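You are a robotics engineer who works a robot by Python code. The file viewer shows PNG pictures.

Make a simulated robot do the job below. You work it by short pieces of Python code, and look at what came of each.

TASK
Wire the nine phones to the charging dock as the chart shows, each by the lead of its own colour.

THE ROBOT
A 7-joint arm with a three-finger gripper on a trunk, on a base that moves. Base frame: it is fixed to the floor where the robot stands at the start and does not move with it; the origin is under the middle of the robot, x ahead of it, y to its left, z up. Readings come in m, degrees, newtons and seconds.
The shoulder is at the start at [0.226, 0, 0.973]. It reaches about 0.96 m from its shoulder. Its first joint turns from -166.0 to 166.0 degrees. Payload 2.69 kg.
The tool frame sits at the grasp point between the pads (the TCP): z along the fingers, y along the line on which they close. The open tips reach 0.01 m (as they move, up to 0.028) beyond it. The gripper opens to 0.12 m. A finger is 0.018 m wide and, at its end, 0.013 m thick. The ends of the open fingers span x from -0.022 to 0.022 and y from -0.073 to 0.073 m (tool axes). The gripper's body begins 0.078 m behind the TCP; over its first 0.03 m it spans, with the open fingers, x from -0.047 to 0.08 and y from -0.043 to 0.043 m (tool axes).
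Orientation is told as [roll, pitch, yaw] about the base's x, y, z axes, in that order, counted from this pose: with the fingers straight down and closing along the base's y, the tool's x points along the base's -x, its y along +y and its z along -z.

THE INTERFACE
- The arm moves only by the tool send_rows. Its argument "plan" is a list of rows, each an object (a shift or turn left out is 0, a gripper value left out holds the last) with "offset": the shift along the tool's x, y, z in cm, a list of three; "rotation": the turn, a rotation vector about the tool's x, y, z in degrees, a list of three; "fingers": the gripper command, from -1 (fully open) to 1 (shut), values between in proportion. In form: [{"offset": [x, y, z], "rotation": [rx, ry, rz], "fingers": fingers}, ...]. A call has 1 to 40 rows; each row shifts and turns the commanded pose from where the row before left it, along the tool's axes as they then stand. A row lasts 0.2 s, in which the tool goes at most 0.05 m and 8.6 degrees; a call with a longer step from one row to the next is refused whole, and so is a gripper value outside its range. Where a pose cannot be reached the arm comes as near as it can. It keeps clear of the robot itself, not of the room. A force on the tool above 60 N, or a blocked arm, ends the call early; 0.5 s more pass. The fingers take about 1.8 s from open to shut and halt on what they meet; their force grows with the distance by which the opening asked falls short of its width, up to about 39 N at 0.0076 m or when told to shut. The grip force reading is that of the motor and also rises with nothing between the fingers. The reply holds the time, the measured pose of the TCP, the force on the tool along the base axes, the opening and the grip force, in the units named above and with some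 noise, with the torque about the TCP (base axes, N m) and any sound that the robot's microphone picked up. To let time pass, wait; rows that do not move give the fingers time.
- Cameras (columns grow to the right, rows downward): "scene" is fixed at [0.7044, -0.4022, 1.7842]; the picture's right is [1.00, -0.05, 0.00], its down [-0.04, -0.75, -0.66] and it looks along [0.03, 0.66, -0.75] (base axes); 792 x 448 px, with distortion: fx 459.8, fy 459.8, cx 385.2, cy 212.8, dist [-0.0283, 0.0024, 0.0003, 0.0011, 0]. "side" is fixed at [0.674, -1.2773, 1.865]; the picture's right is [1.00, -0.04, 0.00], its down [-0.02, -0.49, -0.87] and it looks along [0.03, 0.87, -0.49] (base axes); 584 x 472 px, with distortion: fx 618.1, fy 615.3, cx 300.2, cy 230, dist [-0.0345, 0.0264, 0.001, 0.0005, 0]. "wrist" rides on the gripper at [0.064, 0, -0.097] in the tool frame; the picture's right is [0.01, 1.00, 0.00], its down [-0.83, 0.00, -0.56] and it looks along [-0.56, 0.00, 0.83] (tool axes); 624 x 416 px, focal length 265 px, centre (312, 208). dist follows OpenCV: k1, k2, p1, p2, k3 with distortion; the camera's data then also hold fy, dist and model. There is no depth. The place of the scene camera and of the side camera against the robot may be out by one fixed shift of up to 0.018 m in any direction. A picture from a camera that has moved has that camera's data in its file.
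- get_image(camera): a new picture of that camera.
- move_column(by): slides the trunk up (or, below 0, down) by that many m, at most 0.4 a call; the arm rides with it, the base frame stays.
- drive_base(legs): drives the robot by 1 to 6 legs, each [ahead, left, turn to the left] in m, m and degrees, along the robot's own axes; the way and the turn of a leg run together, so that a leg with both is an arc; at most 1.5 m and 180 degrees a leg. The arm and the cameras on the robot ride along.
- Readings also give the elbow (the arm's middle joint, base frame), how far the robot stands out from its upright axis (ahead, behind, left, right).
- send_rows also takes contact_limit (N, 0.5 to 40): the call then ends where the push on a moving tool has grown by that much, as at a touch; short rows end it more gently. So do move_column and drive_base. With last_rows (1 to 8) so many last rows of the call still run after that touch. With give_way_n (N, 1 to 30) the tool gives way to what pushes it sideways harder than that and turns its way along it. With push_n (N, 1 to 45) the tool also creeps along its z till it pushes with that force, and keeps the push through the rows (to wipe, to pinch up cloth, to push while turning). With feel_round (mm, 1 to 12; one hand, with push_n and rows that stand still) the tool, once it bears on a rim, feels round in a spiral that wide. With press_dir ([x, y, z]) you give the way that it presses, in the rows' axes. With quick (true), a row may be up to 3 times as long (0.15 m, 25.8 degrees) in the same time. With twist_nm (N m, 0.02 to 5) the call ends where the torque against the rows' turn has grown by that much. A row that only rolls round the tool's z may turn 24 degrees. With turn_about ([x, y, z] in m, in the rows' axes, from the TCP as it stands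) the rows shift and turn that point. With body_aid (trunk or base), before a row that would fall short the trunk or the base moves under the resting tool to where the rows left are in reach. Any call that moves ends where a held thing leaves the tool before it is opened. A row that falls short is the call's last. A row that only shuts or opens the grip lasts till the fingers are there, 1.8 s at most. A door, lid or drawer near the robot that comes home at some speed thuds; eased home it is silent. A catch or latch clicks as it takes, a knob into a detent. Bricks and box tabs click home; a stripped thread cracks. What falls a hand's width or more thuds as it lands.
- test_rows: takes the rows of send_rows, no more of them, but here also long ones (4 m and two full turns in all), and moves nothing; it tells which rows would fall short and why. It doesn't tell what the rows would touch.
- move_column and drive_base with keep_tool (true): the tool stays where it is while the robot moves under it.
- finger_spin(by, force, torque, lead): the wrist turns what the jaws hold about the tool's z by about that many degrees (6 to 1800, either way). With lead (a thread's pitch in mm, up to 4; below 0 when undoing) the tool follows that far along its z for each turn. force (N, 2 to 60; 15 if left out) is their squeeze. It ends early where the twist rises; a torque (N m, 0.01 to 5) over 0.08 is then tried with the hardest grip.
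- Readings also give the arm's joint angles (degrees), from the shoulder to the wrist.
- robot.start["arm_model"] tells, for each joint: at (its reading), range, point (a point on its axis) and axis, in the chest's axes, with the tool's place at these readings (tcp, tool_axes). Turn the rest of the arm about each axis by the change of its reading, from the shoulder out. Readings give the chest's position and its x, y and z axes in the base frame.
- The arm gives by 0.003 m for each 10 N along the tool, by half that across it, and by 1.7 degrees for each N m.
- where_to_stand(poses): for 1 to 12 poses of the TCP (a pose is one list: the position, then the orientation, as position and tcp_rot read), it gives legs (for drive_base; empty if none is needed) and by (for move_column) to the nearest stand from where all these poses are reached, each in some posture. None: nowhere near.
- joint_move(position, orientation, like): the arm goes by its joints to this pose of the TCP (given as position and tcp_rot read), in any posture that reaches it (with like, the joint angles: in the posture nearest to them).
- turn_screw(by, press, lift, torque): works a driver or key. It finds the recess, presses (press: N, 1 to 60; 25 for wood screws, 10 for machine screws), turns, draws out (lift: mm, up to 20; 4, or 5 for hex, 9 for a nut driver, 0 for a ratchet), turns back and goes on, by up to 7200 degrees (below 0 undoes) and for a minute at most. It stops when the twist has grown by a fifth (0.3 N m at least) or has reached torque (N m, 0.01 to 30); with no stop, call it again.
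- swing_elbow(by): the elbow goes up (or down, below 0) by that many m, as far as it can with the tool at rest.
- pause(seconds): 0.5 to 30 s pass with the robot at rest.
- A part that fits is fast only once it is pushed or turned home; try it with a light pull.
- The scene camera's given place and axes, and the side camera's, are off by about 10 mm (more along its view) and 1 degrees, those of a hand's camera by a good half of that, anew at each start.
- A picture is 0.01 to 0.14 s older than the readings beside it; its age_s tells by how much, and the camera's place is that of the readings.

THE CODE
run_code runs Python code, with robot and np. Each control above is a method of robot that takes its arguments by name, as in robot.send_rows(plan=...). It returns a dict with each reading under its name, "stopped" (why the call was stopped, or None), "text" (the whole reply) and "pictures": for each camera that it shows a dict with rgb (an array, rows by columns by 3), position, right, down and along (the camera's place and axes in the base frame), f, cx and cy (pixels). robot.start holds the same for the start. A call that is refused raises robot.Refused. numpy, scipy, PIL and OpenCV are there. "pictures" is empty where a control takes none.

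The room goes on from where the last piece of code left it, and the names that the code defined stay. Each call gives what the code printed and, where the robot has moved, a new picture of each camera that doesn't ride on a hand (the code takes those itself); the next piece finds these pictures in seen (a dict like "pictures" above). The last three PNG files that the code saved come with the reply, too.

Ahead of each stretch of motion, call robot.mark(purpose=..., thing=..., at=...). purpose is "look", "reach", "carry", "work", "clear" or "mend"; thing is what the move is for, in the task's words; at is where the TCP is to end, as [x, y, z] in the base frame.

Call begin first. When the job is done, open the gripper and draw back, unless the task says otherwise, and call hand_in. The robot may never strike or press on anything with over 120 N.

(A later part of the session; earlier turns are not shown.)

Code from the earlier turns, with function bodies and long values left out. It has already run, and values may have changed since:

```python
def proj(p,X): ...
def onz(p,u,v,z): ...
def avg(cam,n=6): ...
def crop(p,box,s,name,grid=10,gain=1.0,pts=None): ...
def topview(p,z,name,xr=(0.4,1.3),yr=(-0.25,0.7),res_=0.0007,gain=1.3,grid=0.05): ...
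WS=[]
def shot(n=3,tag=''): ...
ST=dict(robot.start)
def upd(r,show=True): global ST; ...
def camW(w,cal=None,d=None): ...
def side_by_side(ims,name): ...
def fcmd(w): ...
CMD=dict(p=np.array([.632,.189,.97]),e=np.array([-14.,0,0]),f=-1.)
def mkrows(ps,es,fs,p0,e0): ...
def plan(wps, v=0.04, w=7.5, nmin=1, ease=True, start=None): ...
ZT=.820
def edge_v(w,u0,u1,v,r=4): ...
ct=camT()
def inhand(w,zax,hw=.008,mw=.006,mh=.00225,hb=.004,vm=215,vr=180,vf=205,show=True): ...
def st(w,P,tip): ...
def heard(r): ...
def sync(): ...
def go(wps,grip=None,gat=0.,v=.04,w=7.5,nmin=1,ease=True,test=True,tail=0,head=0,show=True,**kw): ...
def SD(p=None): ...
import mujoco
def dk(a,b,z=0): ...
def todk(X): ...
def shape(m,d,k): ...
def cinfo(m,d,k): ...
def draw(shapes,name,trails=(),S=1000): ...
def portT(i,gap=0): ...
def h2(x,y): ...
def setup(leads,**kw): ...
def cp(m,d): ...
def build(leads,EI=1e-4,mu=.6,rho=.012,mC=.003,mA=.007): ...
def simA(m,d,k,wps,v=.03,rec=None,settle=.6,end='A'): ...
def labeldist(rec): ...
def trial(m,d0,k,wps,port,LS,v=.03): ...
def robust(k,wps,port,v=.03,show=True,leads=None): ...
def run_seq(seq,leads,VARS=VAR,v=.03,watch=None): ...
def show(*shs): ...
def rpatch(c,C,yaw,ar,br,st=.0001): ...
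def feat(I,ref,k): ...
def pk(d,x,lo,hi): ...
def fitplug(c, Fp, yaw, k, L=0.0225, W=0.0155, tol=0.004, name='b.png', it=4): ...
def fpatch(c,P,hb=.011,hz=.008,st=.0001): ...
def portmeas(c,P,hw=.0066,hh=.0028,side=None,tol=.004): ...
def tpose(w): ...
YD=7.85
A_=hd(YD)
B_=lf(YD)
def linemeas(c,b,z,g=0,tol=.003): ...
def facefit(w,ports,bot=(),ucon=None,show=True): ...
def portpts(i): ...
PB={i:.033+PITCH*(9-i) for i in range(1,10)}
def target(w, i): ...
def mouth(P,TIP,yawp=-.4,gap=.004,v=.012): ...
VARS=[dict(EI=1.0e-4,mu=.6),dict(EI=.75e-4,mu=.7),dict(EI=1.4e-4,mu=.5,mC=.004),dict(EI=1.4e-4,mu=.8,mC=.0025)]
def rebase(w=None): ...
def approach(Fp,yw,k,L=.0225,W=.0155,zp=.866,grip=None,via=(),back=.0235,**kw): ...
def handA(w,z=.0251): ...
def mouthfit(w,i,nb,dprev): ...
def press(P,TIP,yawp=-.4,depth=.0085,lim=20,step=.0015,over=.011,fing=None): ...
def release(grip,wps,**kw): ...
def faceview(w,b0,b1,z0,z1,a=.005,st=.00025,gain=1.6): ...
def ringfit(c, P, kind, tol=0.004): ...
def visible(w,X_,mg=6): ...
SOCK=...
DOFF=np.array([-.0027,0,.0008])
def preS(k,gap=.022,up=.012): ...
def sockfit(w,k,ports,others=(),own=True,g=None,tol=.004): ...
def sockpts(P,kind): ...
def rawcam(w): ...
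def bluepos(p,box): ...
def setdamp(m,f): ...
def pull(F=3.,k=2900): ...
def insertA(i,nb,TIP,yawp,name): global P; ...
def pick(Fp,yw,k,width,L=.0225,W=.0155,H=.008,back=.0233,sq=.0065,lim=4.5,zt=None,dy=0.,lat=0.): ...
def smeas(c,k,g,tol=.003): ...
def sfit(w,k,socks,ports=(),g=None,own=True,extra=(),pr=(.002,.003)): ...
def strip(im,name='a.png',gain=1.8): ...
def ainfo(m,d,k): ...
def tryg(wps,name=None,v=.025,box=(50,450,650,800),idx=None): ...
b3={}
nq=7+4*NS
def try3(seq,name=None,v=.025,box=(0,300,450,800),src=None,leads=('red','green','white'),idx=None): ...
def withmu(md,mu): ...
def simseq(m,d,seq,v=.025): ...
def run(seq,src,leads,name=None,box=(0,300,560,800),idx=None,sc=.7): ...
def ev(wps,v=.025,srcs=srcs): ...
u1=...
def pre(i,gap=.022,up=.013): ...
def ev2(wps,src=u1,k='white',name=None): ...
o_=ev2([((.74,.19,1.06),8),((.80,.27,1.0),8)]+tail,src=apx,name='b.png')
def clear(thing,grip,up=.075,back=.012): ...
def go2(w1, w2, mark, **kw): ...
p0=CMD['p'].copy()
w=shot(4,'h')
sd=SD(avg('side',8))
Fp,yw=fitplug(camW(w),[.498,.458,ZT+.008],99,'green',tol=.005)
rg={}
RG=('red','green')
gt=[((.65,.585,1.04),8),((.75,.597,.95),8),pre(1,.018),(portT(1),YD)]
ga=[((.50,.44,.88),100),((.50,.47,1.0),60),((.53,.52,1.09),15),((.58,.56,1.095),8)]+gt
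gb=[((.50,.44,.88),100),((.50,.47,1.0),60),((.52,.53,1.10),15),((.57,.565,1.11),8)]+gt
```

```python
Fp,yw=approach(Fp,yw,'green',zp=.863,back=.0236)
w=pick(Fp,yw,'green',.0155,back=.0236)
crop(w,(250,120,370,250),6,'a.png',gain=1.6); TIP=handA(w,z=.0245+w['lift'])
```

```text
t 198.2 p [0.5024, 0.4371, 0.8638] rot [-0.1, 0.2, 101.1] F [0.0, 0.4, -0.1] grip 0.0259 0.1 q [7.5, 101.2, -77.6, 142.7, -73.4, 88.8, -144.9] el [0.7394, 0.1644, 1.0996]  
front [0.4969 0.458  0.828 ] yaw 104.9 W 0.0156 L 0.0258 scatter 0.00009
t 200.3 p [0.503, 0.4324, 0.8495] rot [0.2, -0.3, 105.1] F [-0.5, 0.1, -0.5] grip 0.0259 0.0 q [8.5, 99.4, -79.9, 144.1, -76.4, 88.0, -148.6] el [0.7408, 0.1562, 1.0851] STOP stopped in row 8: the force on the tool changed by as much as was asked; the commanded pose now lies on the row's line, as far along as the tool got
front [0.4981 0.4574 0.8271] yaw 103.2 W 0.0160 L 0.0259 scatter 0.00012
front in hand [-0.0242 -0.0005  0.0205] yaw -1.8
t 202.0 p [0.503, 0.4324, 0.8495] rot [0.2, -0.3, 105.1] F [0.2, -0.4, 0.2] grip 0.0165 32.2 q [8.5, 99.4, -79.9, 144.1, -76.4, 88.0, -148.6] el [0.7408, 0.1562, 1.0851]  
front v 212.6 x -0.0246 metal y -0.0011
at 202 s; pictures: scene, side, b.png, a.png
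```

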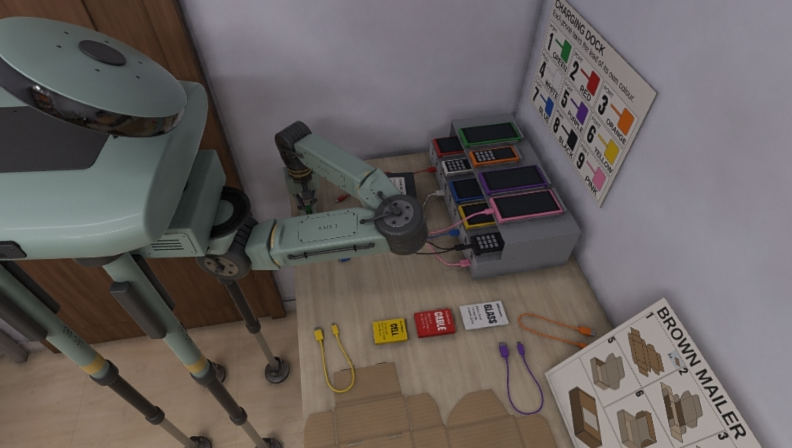

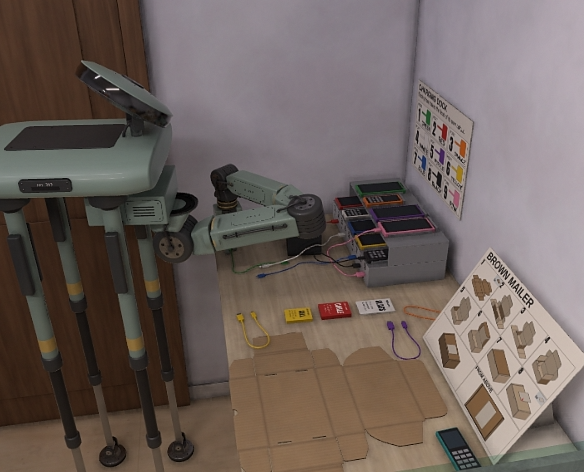

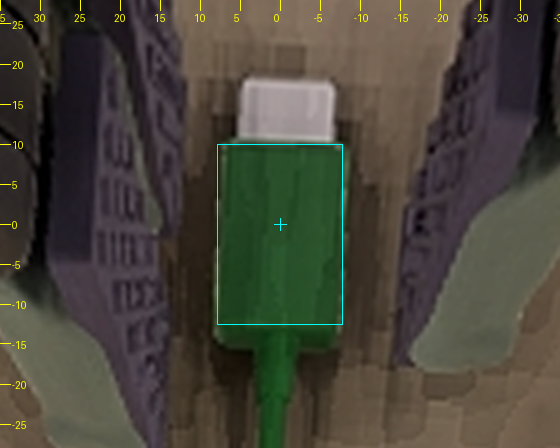

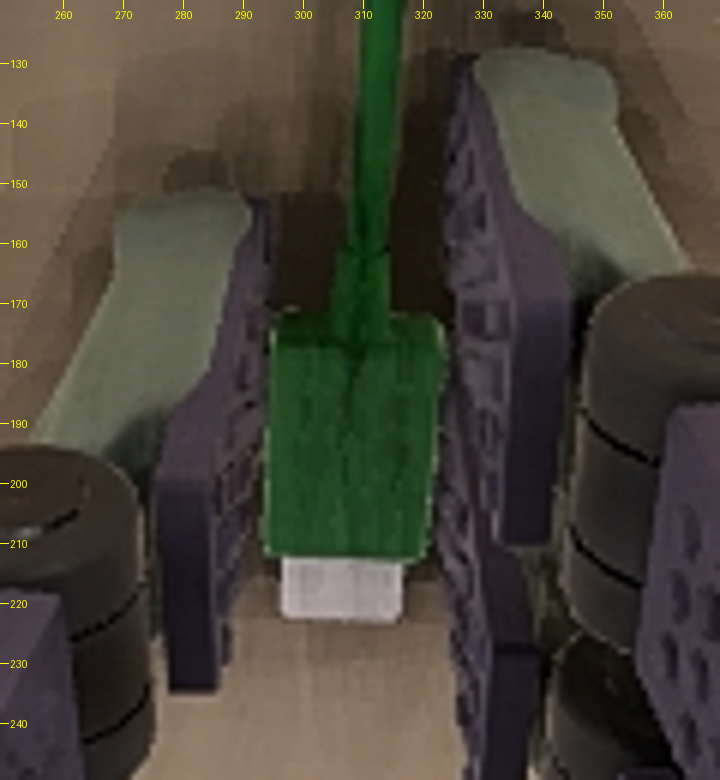

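```python
o=inhand(w,.0245); print(np.degrees(np.arctan2(o['metal'][1]-o['rear'][1],o['rear'][0]-o['metal'][0])))
yawp=-2.0; TIP=[TIP[0],-.0012,TIP[2]]
rebase()
robot.mark(purpose='carry',thing='green lead big plug to port 1',at=[float(x) for x in pre(1,.018)[0]])
r=go([((.502,.437,.88),103),((.50,.47,1.0),60),((.525,.525,1.095),17),((.572,.558,1.102),10)],v=.025)
w=shot(3,'apex'); crop(w,(0,0,624,330),2,'a.png',grid=50,gain=1.5); print(ST['stands out'],ST['robot x, y, heading'])
crop(SD(),(190,130,420,320),5,'c.png',gain=1.3,grid=20)
```

```text
metal 296.6 316.5 [-0.0275 -0.0011  0.0223] w 0.0117
rear 294.5 324.7 [-0.0037  0.0004  0.021 ] w 0.016
front 293.7 321.4 [-0.0196 -0.0006  0.021 ] w 0.0156
-3.49186446356989
t 206.1 p [0.5705, 0.5554, 1.1022] rot [-0.1, 0.1, 10.3] F [-1.2, 0.5, -0.1] grip 0.0165 32.6 q [-6.0, 118.1, -64.4, 97.6, -56.9, 108.4, -74.4] el [0.6894, 0.2421, 1.2041]  
[0.606, 0.306, 0.428, 0.306] [0.1585, 0.1743, 0.3]
at 206 s; pictures: scene, side, a.png, c.png
```

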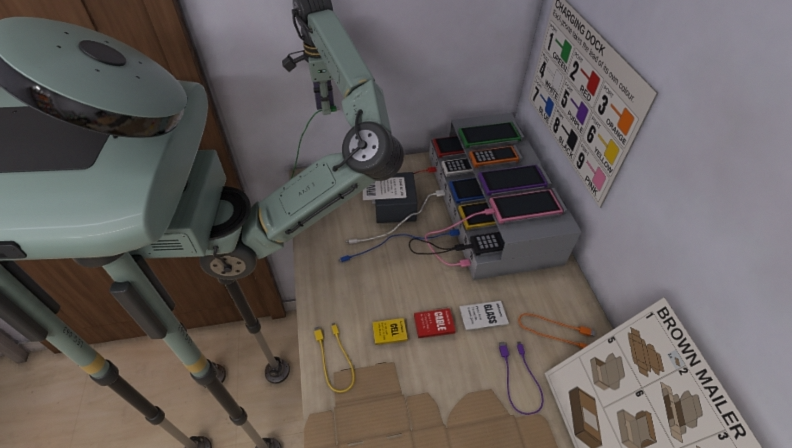

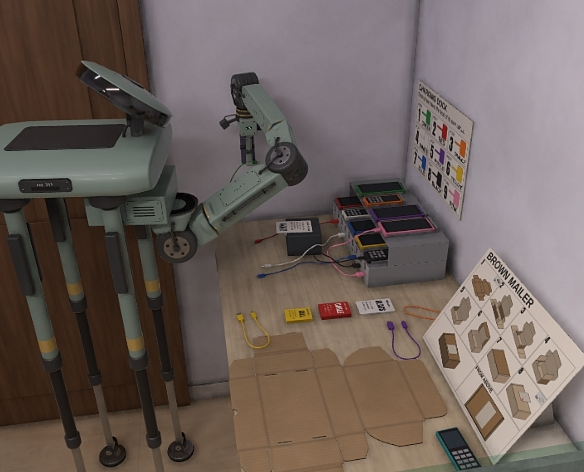

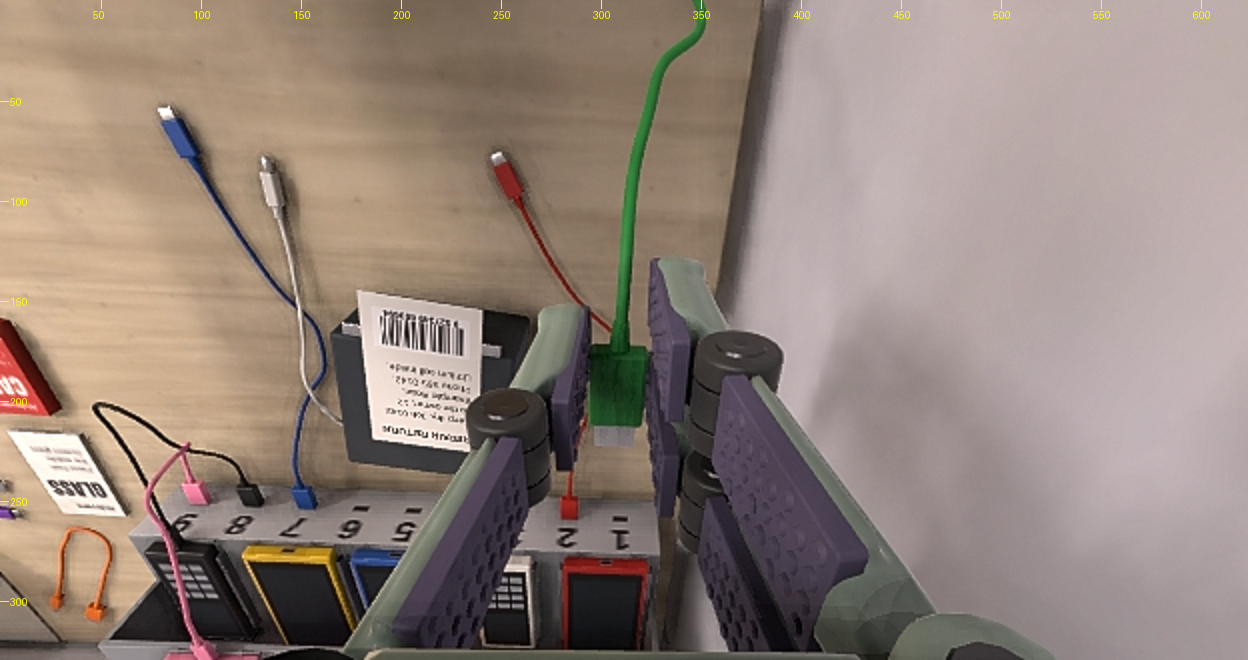

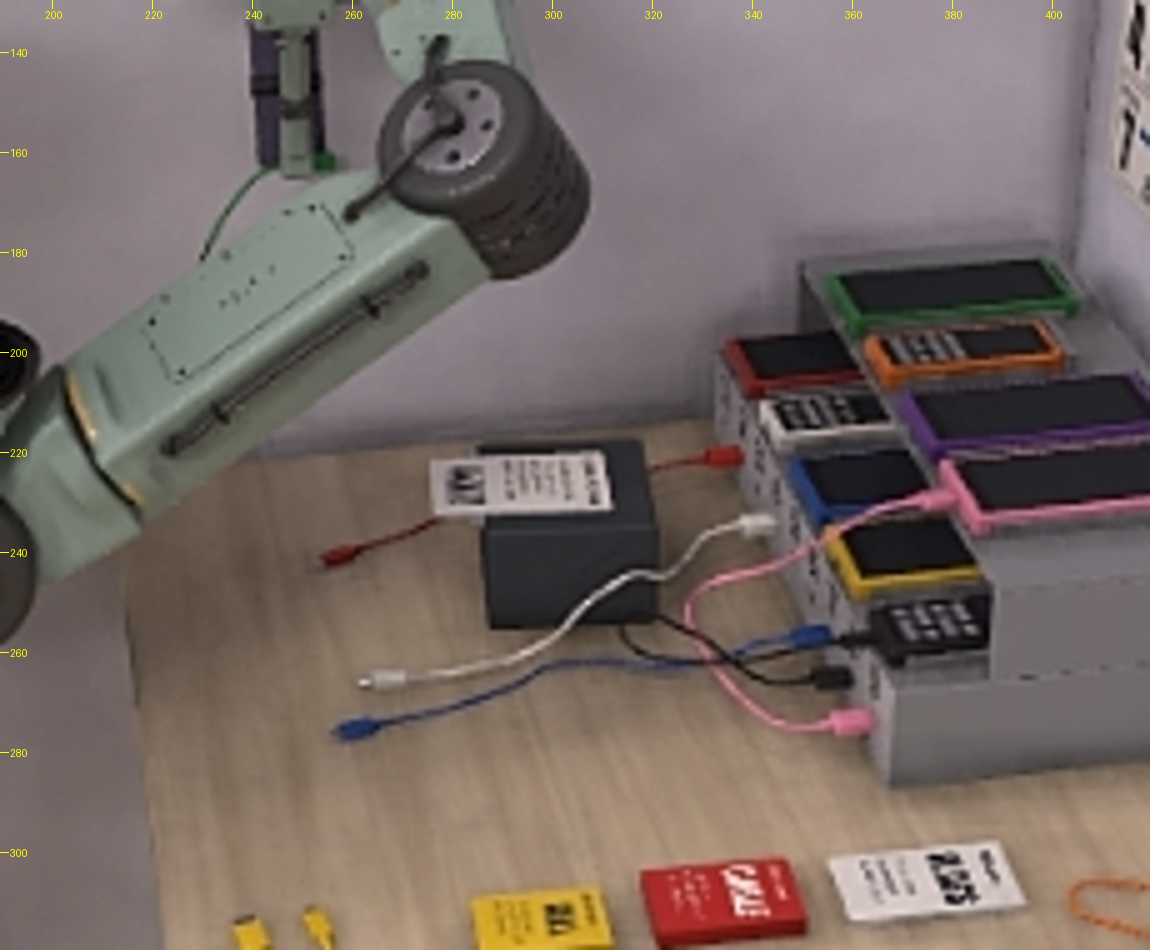

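```python
c=camW(w)
for uv in [(381,0),(372,60),(361,125),(333,290)]: print(todk(onz(c,*uv,ZT)))
o=inhand(w,.0245); print(np.degrees(np.arctan2(o['front'][1]-o['rear'][1],o['rear'][0]-o['front'][0])))
yawp=-2.6
pp=pre(1,.018)
r=go([((.65,.578,1.04),10),((.75,.592,.95),10),(pp[0]-B_*.004,YD-yawp)],v=.025)
w=shot(4,'pre1'); crop(w,(0,0,624,330),2,'a.png',grid=50,gain=1.5,pts=[proj(camW(w),dk(0,PB[i],.0267)+DOFF) for i in (1,3,5,6)]); print(ST['stands out'],ST['robot x, y, heading'])
crop(SD(),(190,130,420,320),5,'c.png',gain=1.3,grid=20)
```

```text
[-0.3905  0.4779]
[-0.3303  0.4789]
[-0.2477  0.4783]
[0.1184 0.4758]
metal 296.4 317.2 [-0.0275 -0.0009  0.0223] w 0.0122
rear 292.5 326.0 [-0.0037  0.0002  0.021 ] w 0.0178
front 291.7 321.8 [-0.0197 -0.001   0.021 ] w 0.017
-4.409511110229174
t 209.7 p [0.811, 0.5946, 0.8835] rot [-0.1, 0.0, 10.3] F [0.8, 0.4, -0.7] grip 0.0165 32.5 q [-5.2, 98.3, -85.5, 77.4, -82.8, 96.2, -106.8] el [0.737, 0.2417, 1.0772]  
[0.702, 0.306, 0.464, 0.306] [0.1586, 0.1743, 0.3]
at 210 s; pictures: scene, side, a.png, c.png
```

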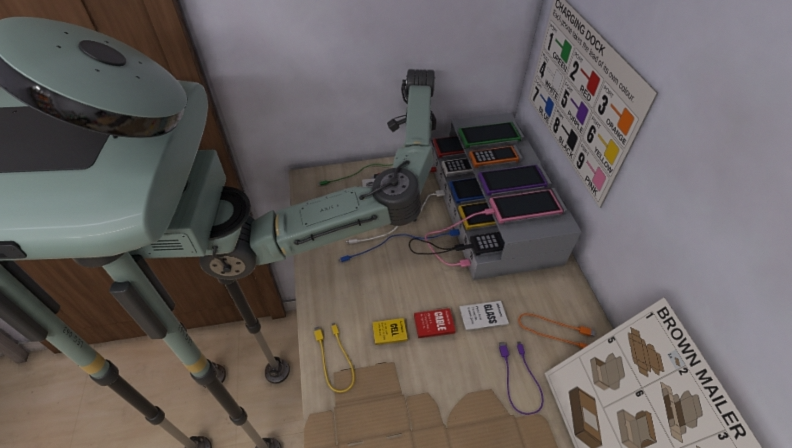

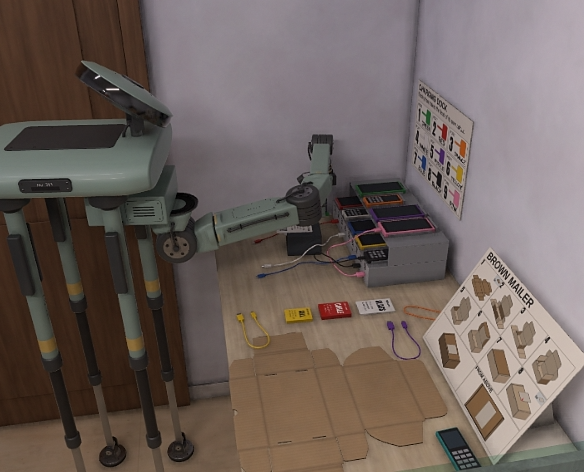

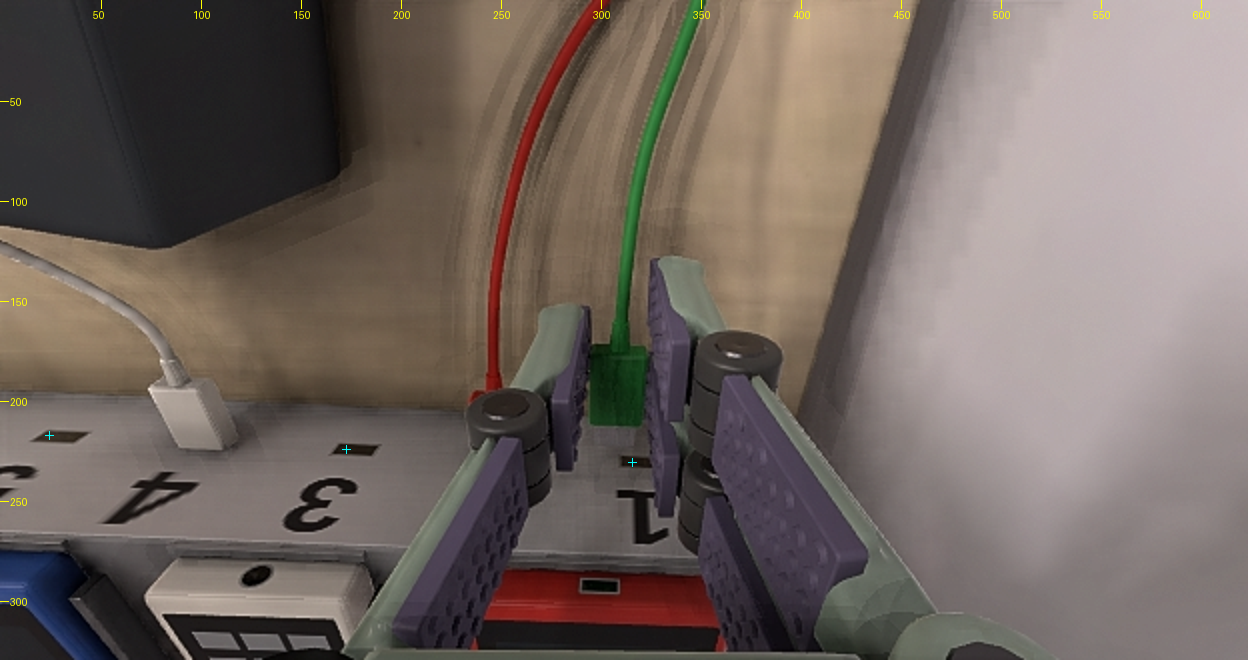

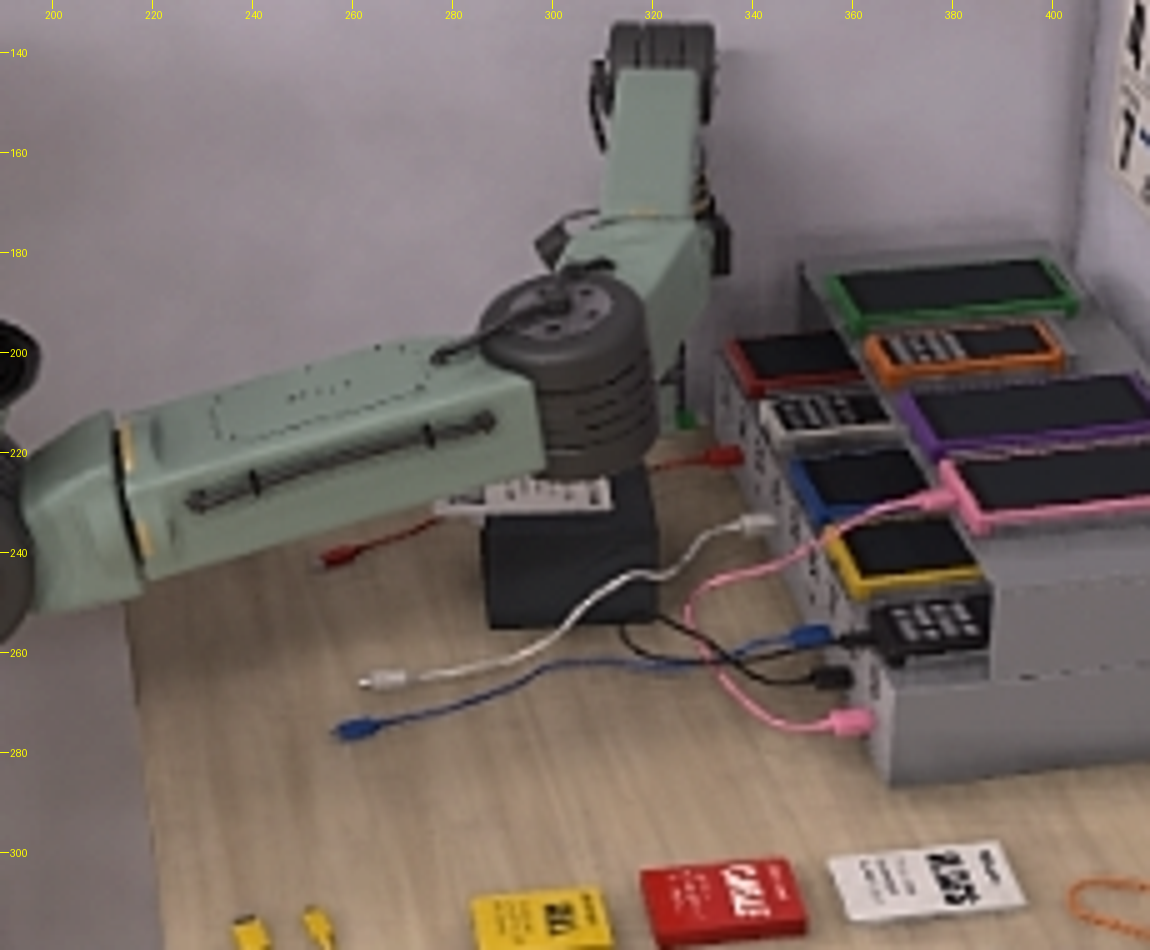

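```python
w['g']=DOFF+B_*.003; facefit(w,[3,5,(1,-1)]); P=target(w,1); yawp=-2.9; TIP=[-.0338,-.0012,.0245]; print(st(w,P,TIP))
insertA(1,[3,5],TIP,yawp,'green')
```

```text
pre1 d [ 0.0029 -0.0025 -0.0004 -0.0003 -0.0001 -0.0029] res [ 0.6  0.3 -0.3 -0.3 -0.7  0.1]
(array([-16.54,  -9.63,  11.95]), array([10.28,  0.04, -0.14]))
t 210.5 p [0.8209, 0.6048, 0.8733] rot [-0.1, 0.2, 10.7] F [0.0, -0.1, 0.2] grip 0.0165 32.0 q [-7.3, 97.5, -86.6, 73.6, -83.7, 95.5, -109.2] el [0.7339, 0.2561, 1.0691]  
tip-port (array([-4.94,  0.83,  0.09]), array([10.77,  0.08, -0.08]))
Traceback (most recent call last):
  File "code132", line 3, in <module>
    insertA(1,[3,5],TIP,yawp,'green')
    ~~~~~~~^^^^^^^^^^^^^^^^^^^^^^^^^^
  File "code80", line 11, in insertA
    w=mouth(P,TIP,yawp); P=mouthfit(w,i,nb,dprev); s=st(w,P,TIP); print(P,s); im=[w]
                           ~~~~~~~~^^^^^^^^^^^^^^
  File "code60", line 6, in mouthfit
    w['g']=-dprev[:3]; facefit(w,nb,ucon=(i,(a+b)/2) if 19<b-a<23 else None); print('slot',round(a,1),round(b,1),'top',round(vt,1),'pred',proj(camW(w),Pp+EZ*.0028))
                       ~~~~~~~^^^^^^^^^^^^^^^^^^^^^^^^^^^^^^^^^^^^^^^^^^^^^^
  File "code50", line 15, in facefit
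    o=least_squares(f,np.zeros(6),x_scale=.001); w['d']=o.x
ValueError: Residuals are not finite in the initial point.
at 210 s; pictures: scene, side
```

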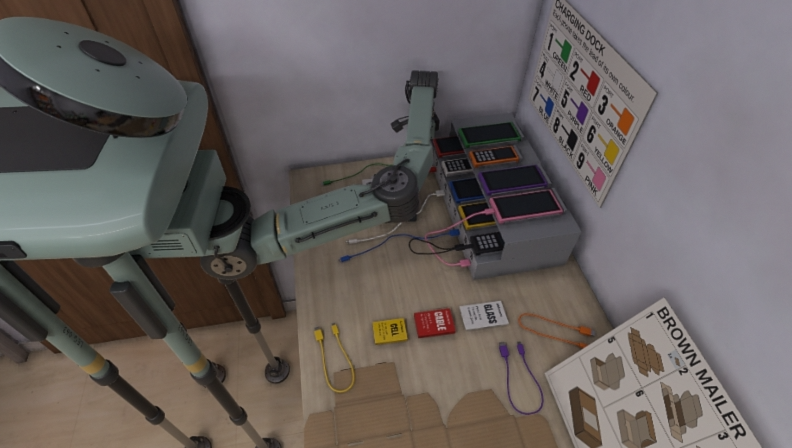

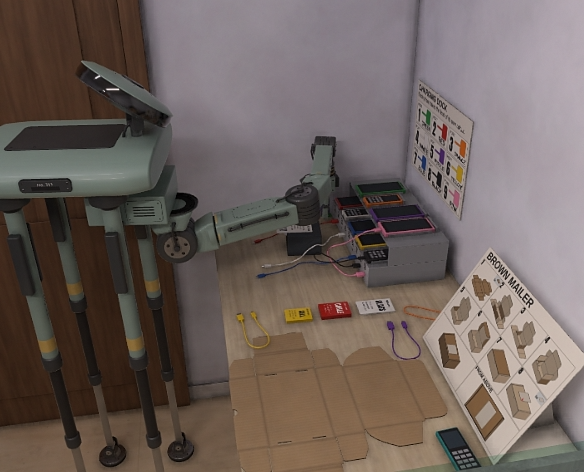

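```python
w=WS[-1]; dprev=WS[-2]['d'].copy(); P1=mouthfit(w,1,[3],dprev); print(st(w,P1,TIP))
c=camW(w); ex=[(dk(0,PB[1],.0267),proj(c,dk(0,PB[1],.0267)),1.)]
Pp,s=smeas(c,'red',0*DOFF); print(Pp-dk(*SOCK['red']),s)
Pp,s=smeas(c,'white',0*DOFF); print(Pp-dk(*SOCK['white']),s)
crop(w,(278,160,340,255),8,'a.png',gain=2.2,pts=[proj(c,x) for x in portpts(1)])
crop(w,(0,0,624,330),2,'b.png',grid=50,gain=1.5)
```

```text
mouth d [ 0.0026 -0.0036  0.0004 -0.     -0.      0.    ] res [0. 0.]
slot 295.3 316.6 top 229.7 pred [305.9127 230.1793]
(array([-5.41, -0.07,  0.83]), array([10.77,  0.08, -0.08]))
[ 0.0002 -0.0015  0.0002] (np.float64(0.0095), np.float64(0.0034))
[ 0.0001 -0.0005  0.0001] 51.17821
at 210 s; pictures: a.png, b.png
```

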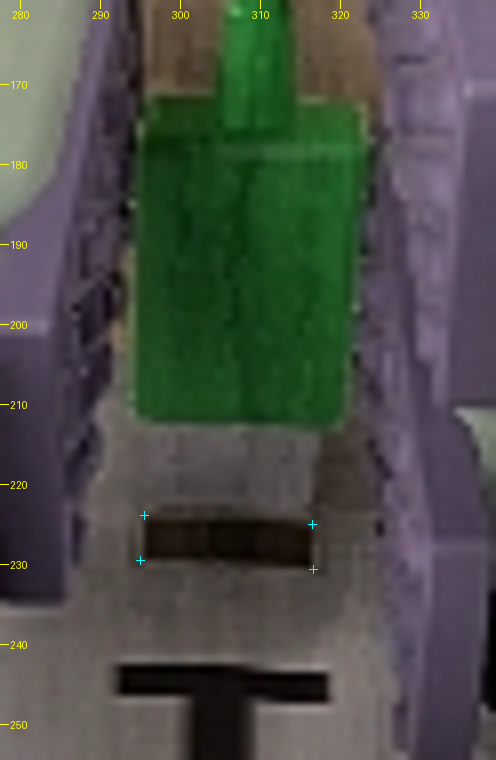

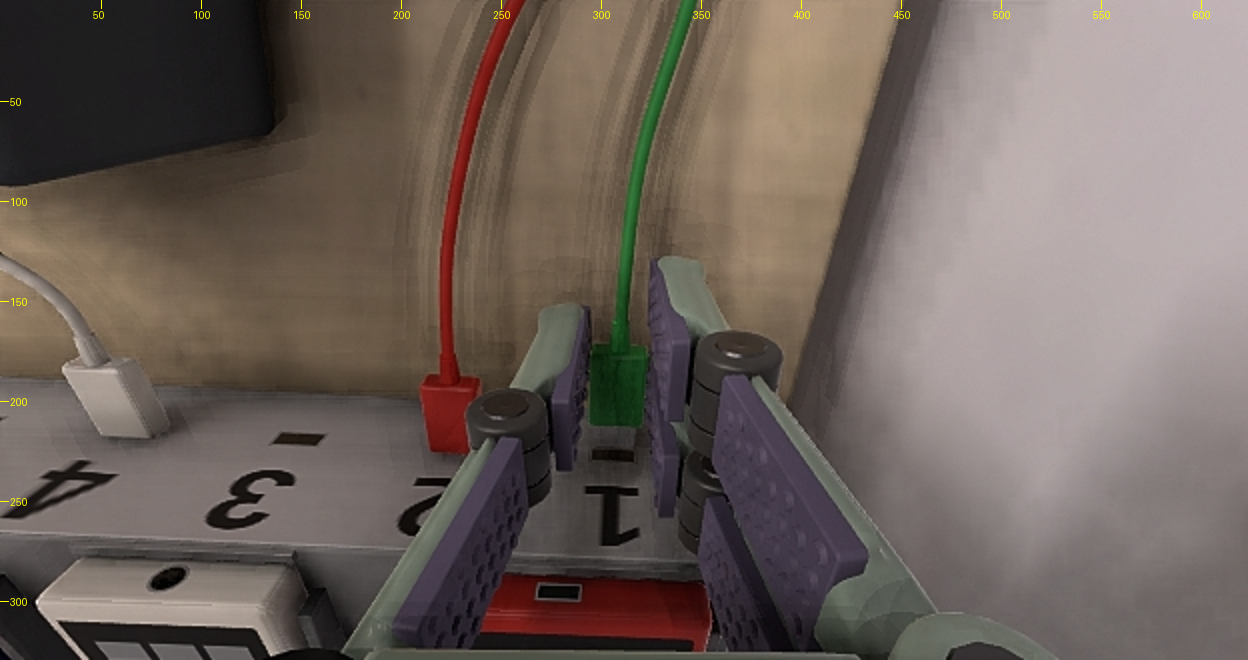

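```python
P=P1+[0,0,.0003]
robot.mark(purpose='work',thing='press green plug into port 1',at=[float(x) for x in portT(1)])
im=[w]; r=press(P,TIP,yawp); im.append(WS[-1])
if heard(r): pull(); print(st(WS[-1],P,TIP),ST.get('mean force')); im.append(WS[-1])
strip(im,gain=2.2)
```

```text
t 213.9 p [0.8349, 0.607, 0.8717] rot [-0.2, 0.8, 10.8] F [-3.7, -0.4, 0.3] grip 0.0165 32.4 q [-8.7, 97.4, -86.9, 69.2, -83.5, 96.0, -112.2] el [0.7328, 0.2643, 1.0681] STOP stopped in row 15: the force on the tool changed by as much as was asked; the commanded pose now lies on the row's line, as far along as the tool got
['heard: snap'] [0.0, 0.12, -0.04]
tip-port (array([ 7.62,  0.06, -0.09]), array([10.78,  0.68, -0.21]))
t 215.2 p [0.8344, 0.6068, 0.8712] rot [0.0, -0.3, 10.7] F [3.2, 0.6, -2.6] grip 0.0165 32.1 q [-8.1, 97.5, -86.9, 70.8, -84.2, 95.2, -111.2] el [0.7358, 0.2632, 1.0678]  
(array([ 6.53, -0.88, -0.24]), array([10.69, -0.29,  0.02])) [2.56, 0.38, -2.77]
at 215 s; pictures: scene, side, a.png
```

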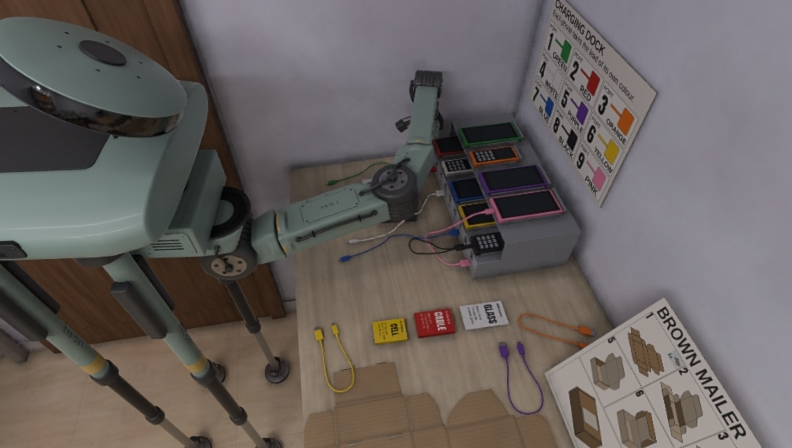

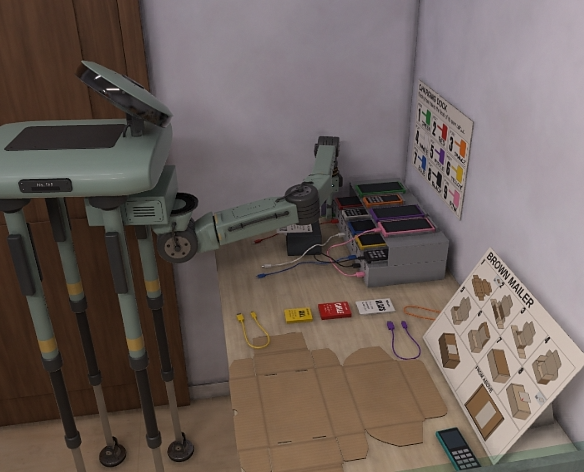

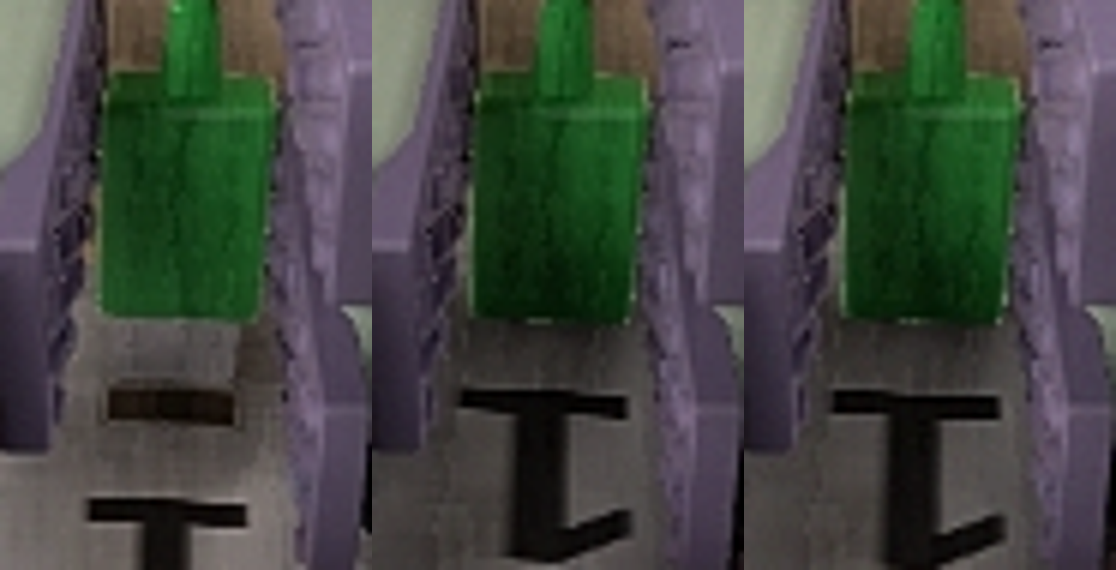

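```python
p0=CMD['p'].copy()
r=go2([(p0+[0,0,.02]-A_*.001,None),(p0+[0,0,.08]-A_*.012-B_*.004,None)],[((.765,.545,.995),-5),((.67,.49,.99),-70),((.605,.487,.965),-130),((.60,.486,.925),-149)],dict(purpose='reach',thing='red lead small plug',at=[.602,.487,.848]),grip=fcmd(.0235))
w=shot(4,'h'); crop(w,(0,0,624,330),2,'a.png',grid=50,gain=1.5)
Fp,yw=fitplug(camW(w),[.582,.476,ZT+.0065],-149,'red',L=.0205,W=.0118,tol=.005)
topview(camW(w),ZT+.004,'c.png',xr=(.45,.75),yr=(.3,.65),res_=.0005)
```

```text
t 221.2 p [0.5995, 0.484, 0.9252] rot [0.3, 0.1, -149.4] F [-0.1, 0.1, 0.7] grip 0.0232 0.0 q [10.7, 108.1, -76.0, 123.8, -67.3, 91.4, 85.0] el [0.7232, 0.1465, 1.1376]  
front [0.5804 0.4766 0.8265] yaw -147.4 W 0.0117 L 0.0223 scatter 0.00004
at 221 s; pictures: scene, side, a.png, b.png, c.png
```

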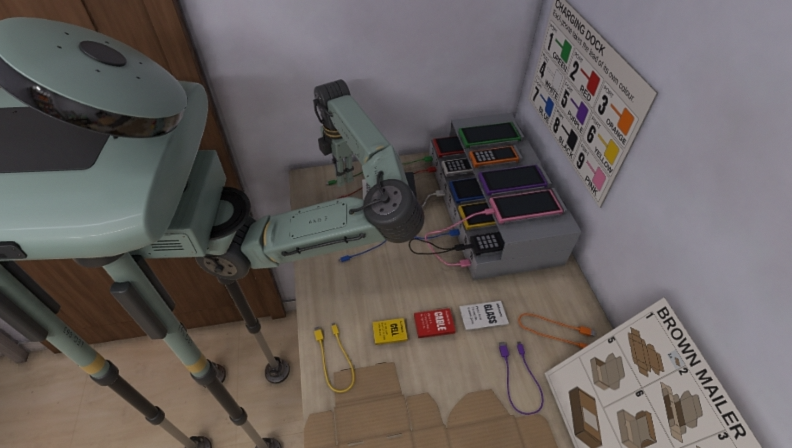

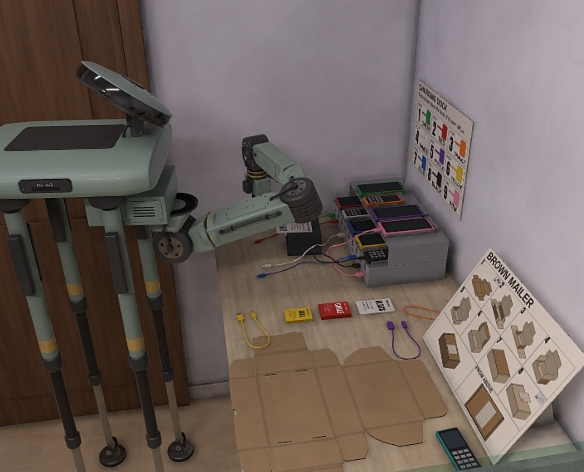

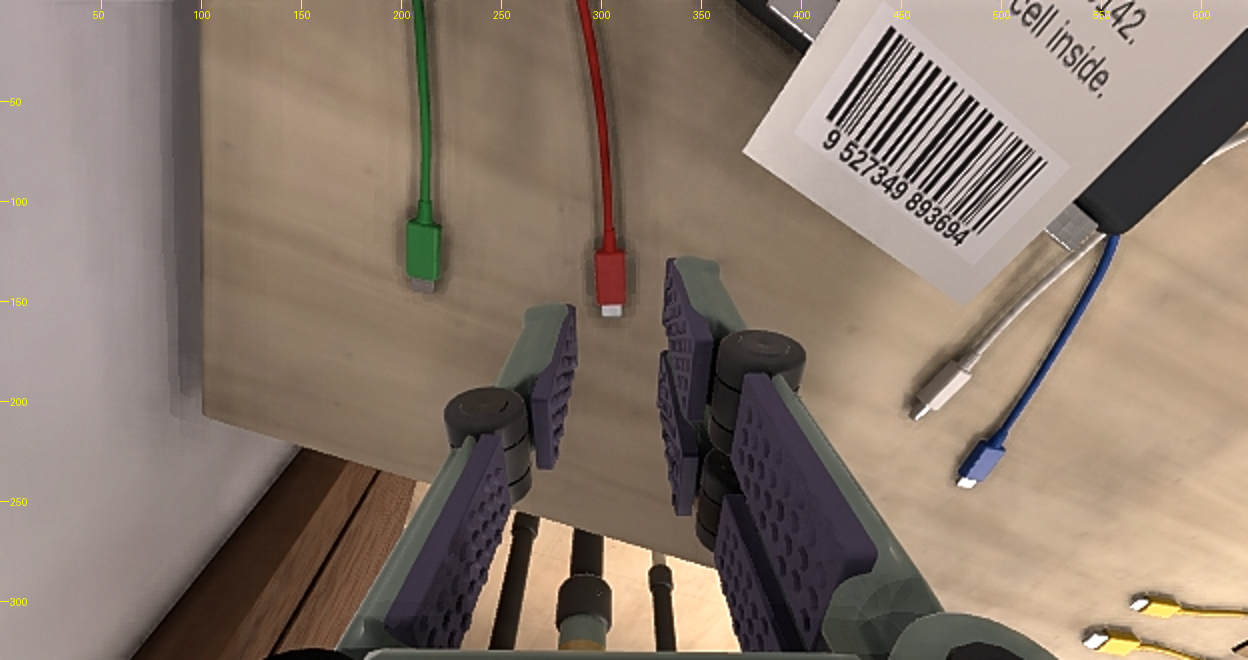

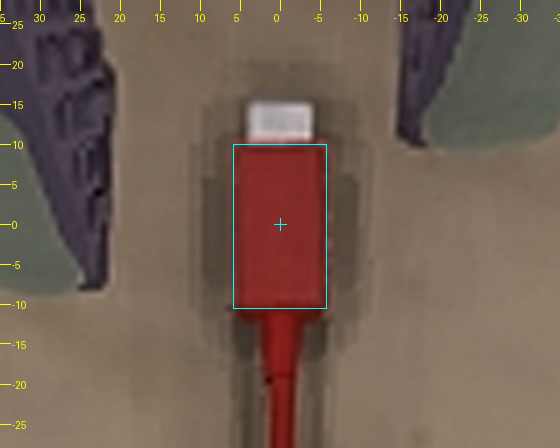

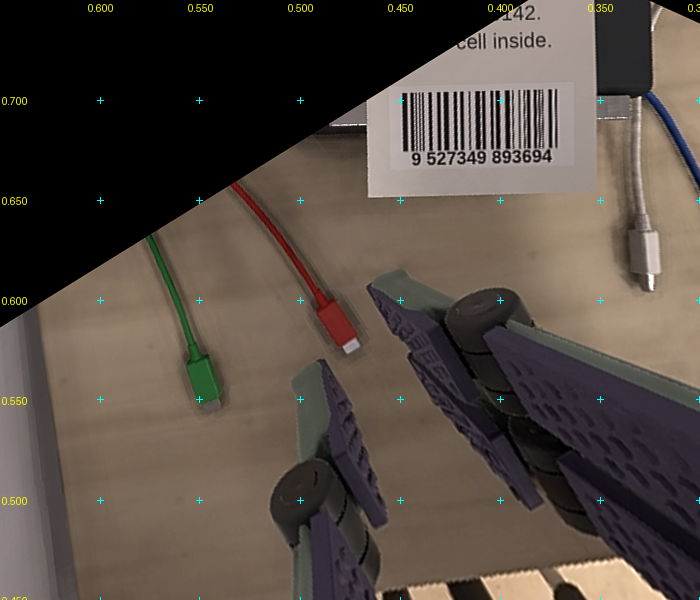

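```python
CL,CW=.0205,.0118
Fp,yw=approach(Fp,yw,'red',L=CL,W=CW,zp=.862,back=.0235,v=.025)
w=pick(Fp,yw,'red',.0118,L=CL,W=CW,H=.0065,back=.0235)
crop(w,(250,120,370,250),6,'a.png',gain=1.6)
def handC(w,z=.0253,hw=.006,mw=.0042,mh=.0013,hb=.0035):
    o=inhand(w,z,hw=hw,mw=mw,mh=mh,hb=hb,vm=213,vr=181,vf=204); vf=edge_v(w,304,312,209.5); fr=onz(ct,308,vf,z-hb)
    y=np.degrees(np.arctan2(o['front'][1]-o['rear'][1],o['rear'][0]-o['front'][0])); print('front v %.1f x %.4f yaw %.1f'%(vf,fr[0],y)); return [fr[0]-.0068,o['metal'][1],z]
TIP=handC(w,.0253+w['lift'])
```

```text
t 222.5 p [0.6013, 0.4883, 0.8622] rot [0.1, 0.1, -147.5] F [0.1, -0.1, 0.7] grip 0.0232 0.1 q [9.7, 104.3, -84.2, 126.4, -75.2, 86.2, 84.4] el [0.7345, 0.154, 1.1137]  
front [0.5813 0.4775 0.8265] yaw -147.7 W 0.0120 L 0.0236 scatter 0.00012
t 224.7 p [0.602, 0.4883, 0.849] rot [-0.2, -0.1, -147.2] F [-0.3, 0.3, 0.8] grip 0.0232 0.1 q [9.6, 103.3, -86.1, 126.5, -76.7, 85.0, 84.3] el [0.738, 0.1504, 1.108] STOP stopped in row 9: the force on the tool changed by as much as was asked; the commanded pose now lies on the row's line, as far along as the tool got
front [0.5811 0.476  0.8256] yaw -146.5 W 0.0121 L 0.0240 scatter 0.00004
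front in hand [-0.0242 -0.0002  0.022 ] yaw 0.9
t 225.7 p [0.602, 0.4883, 0.8489] rot [-0.1, -0.2, -147.6] F [0.1, 0.5, 0.3] grip 0.0119 24.6 q [9.6, 103.3, -86.1, 126.5, -76.7, 85.0, 84.6] el [0.738, 0.1504, 1.108]  
metal 301.5 315.4 [-0.0273  0.      0.024 ] w 0.0082
rear 296.6 322.8 [-0.005   0.0004  0.0223] w 0.0141
front 300.4 317.6 [-0.0198  0.0003  0.0223] w 0.0098
front v 213.4 x -0.0261 yaw -0.7
at 226 s; pictures: scene, side, b.png, a.png
```

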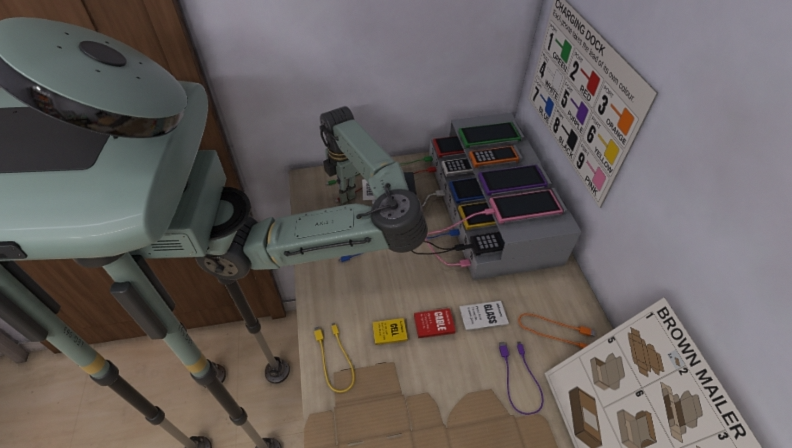

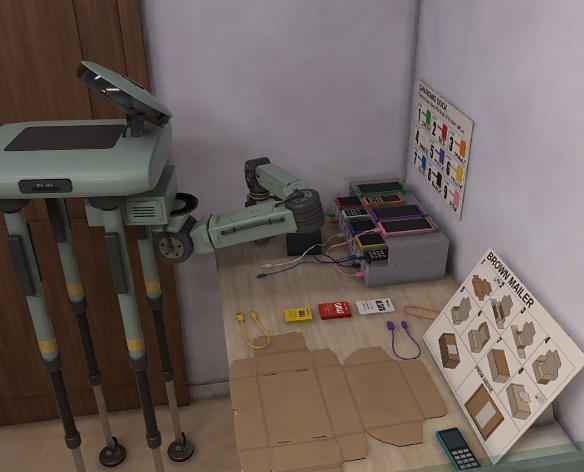

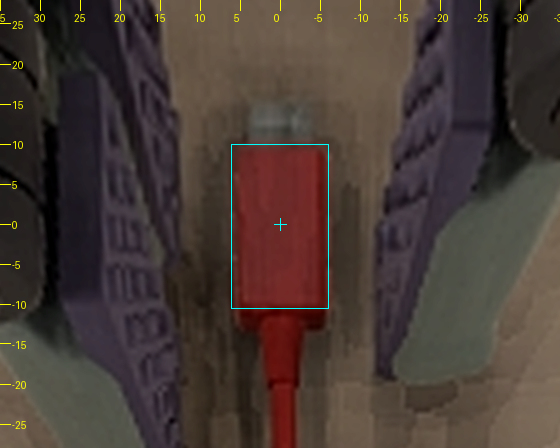

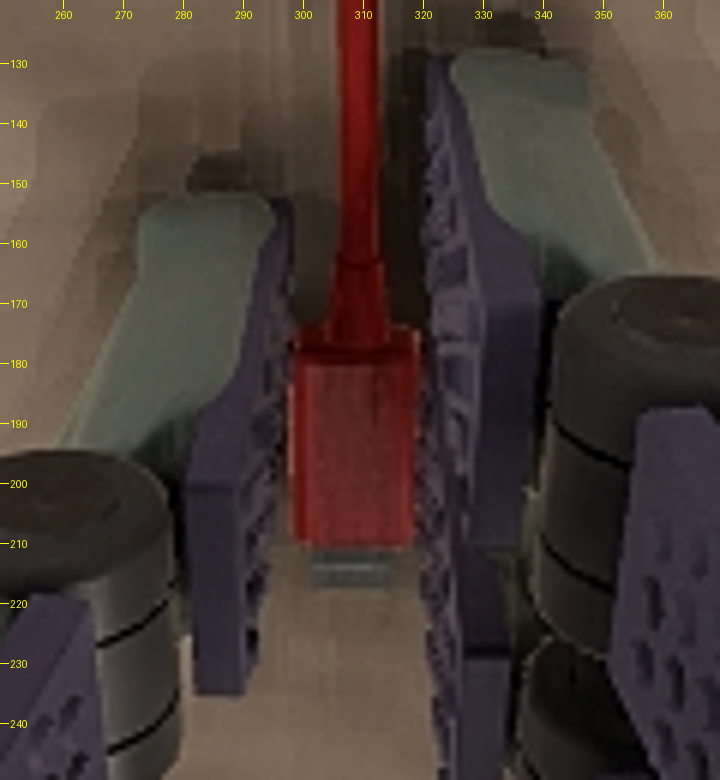

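```python
TIP=[-.031,-.0002,.0253]; yawp=-.2
SOCK['red']=(.0036,.4025,.075)
sg=run([('green',ga,{})],rg,RG,idx=[1,0])
pr=[((.602,.492,.89),-145),((.615,.51,.96),-115),((.67,.535,.985),-60),((.75,.56,.965),-12),preS('red',.02,.012)]
def evC(k,wps,src,leads,name,box=(0,300,450,800)):
    ims=[];out={}
    for i,(m,d) in src.items():
        d=cp(m,d); rec=[]; simA(m,d,k,wps+[(dk(*SOCK[k])-A_*.021+[0,0,.025],YD)],v=.03,rec=rec,end='C',settle=.4); out[i]=(m,d)
        S=shape(m,d,k); print(i,'label',labeldist(rec),'loop a',round(min(todk(p)[0] for p in S),3),'b',np.round([min(todk(p)[1] for p in S),max(todk(p)[1] for p in S)],3),[(j,cinfo(m,d,j)[0]) for j in leads if j!=k])
        ims.append(draw([(j,shape(m,d,j)) for j in leads],None,trails=rec[::3]).crop(box))
    side_by_side(ims,name); return out
sr=evC('red',pr,sg,RG,'a.png')
```

```text
1 re A(0.858 0.559 h7 u1.0) C(0.590 0.485 0.823 h-150 u1.0) | gr A(0.852 0.606 h7 u1.0) C(0.596 0.524 0.823 h-144 u1.0)
0 re A(0.858 0.559 h6 u1.0) C(0.605 0.483 0.823 h-142 u1.0) | gr A(0.852 0.606 h6 u1.0) C(0.599 0.537 0.823 h-146 u1.0)
1 label 0.042 loop a -0.144 b [0.365 0.417] [('green', array([0.598, 0.524, 0.823]))]
0 label 0.042 loop a -0.146 b [0.364 0.415] [('green', array([0.6  , 0.537, 0.823]))]
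at 226 s; pictures: a.png
```

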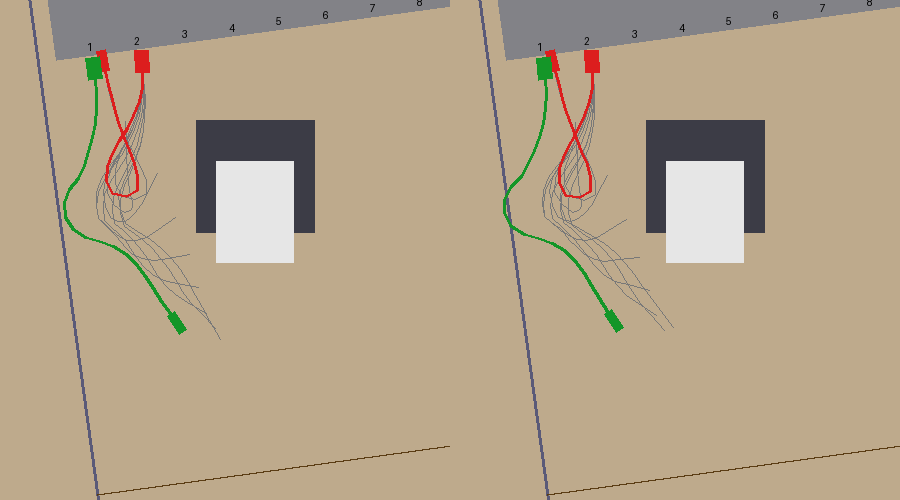

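```python
rebase(); pS=preS('red',.02,.012)
robot.mark(purpose='carry',thing='red lead small plug to the red phone',at=[float(x) for x in pS[0]])
r=go([((.602,.491,.89),-146),((.612,.502,.96),-115),((.67,.515,.985),-60),((.75,.552,.965),-10),pS],v=.03)
w=shot(4,'preS'); crop(w,(0,0,624,330),2,'a.png',grid=50,gain=1.5,pts=[proj(camW(w),dk(*SOCK[k])+DOFF) for k in SOCK])
print([k for k in SOCK if all(visible(w,x+DOFF,3) for x in sockpts(dk(*SOCK[k]),'c'))],[i for i in (3,5,6) if all(visible(w,x+DOFF,3) for x in portpts(i))])
```

```text
t 231.1 p [0.8114, 0.5893, 0.9327] rot [-0.2, -0.3, 7.9] F [0.5, -0.6, 0.2] grip 0.0119 24.5 q [-5.4, 101.0, -81.7, 75.8, -81.6, 100.7, -105.1] el [0.7326, 0.2468, 1.0944]  
['blue', 'white', 'red'] [3, 5, 6]
at 231 s; pictures: scene, side, a.png
```

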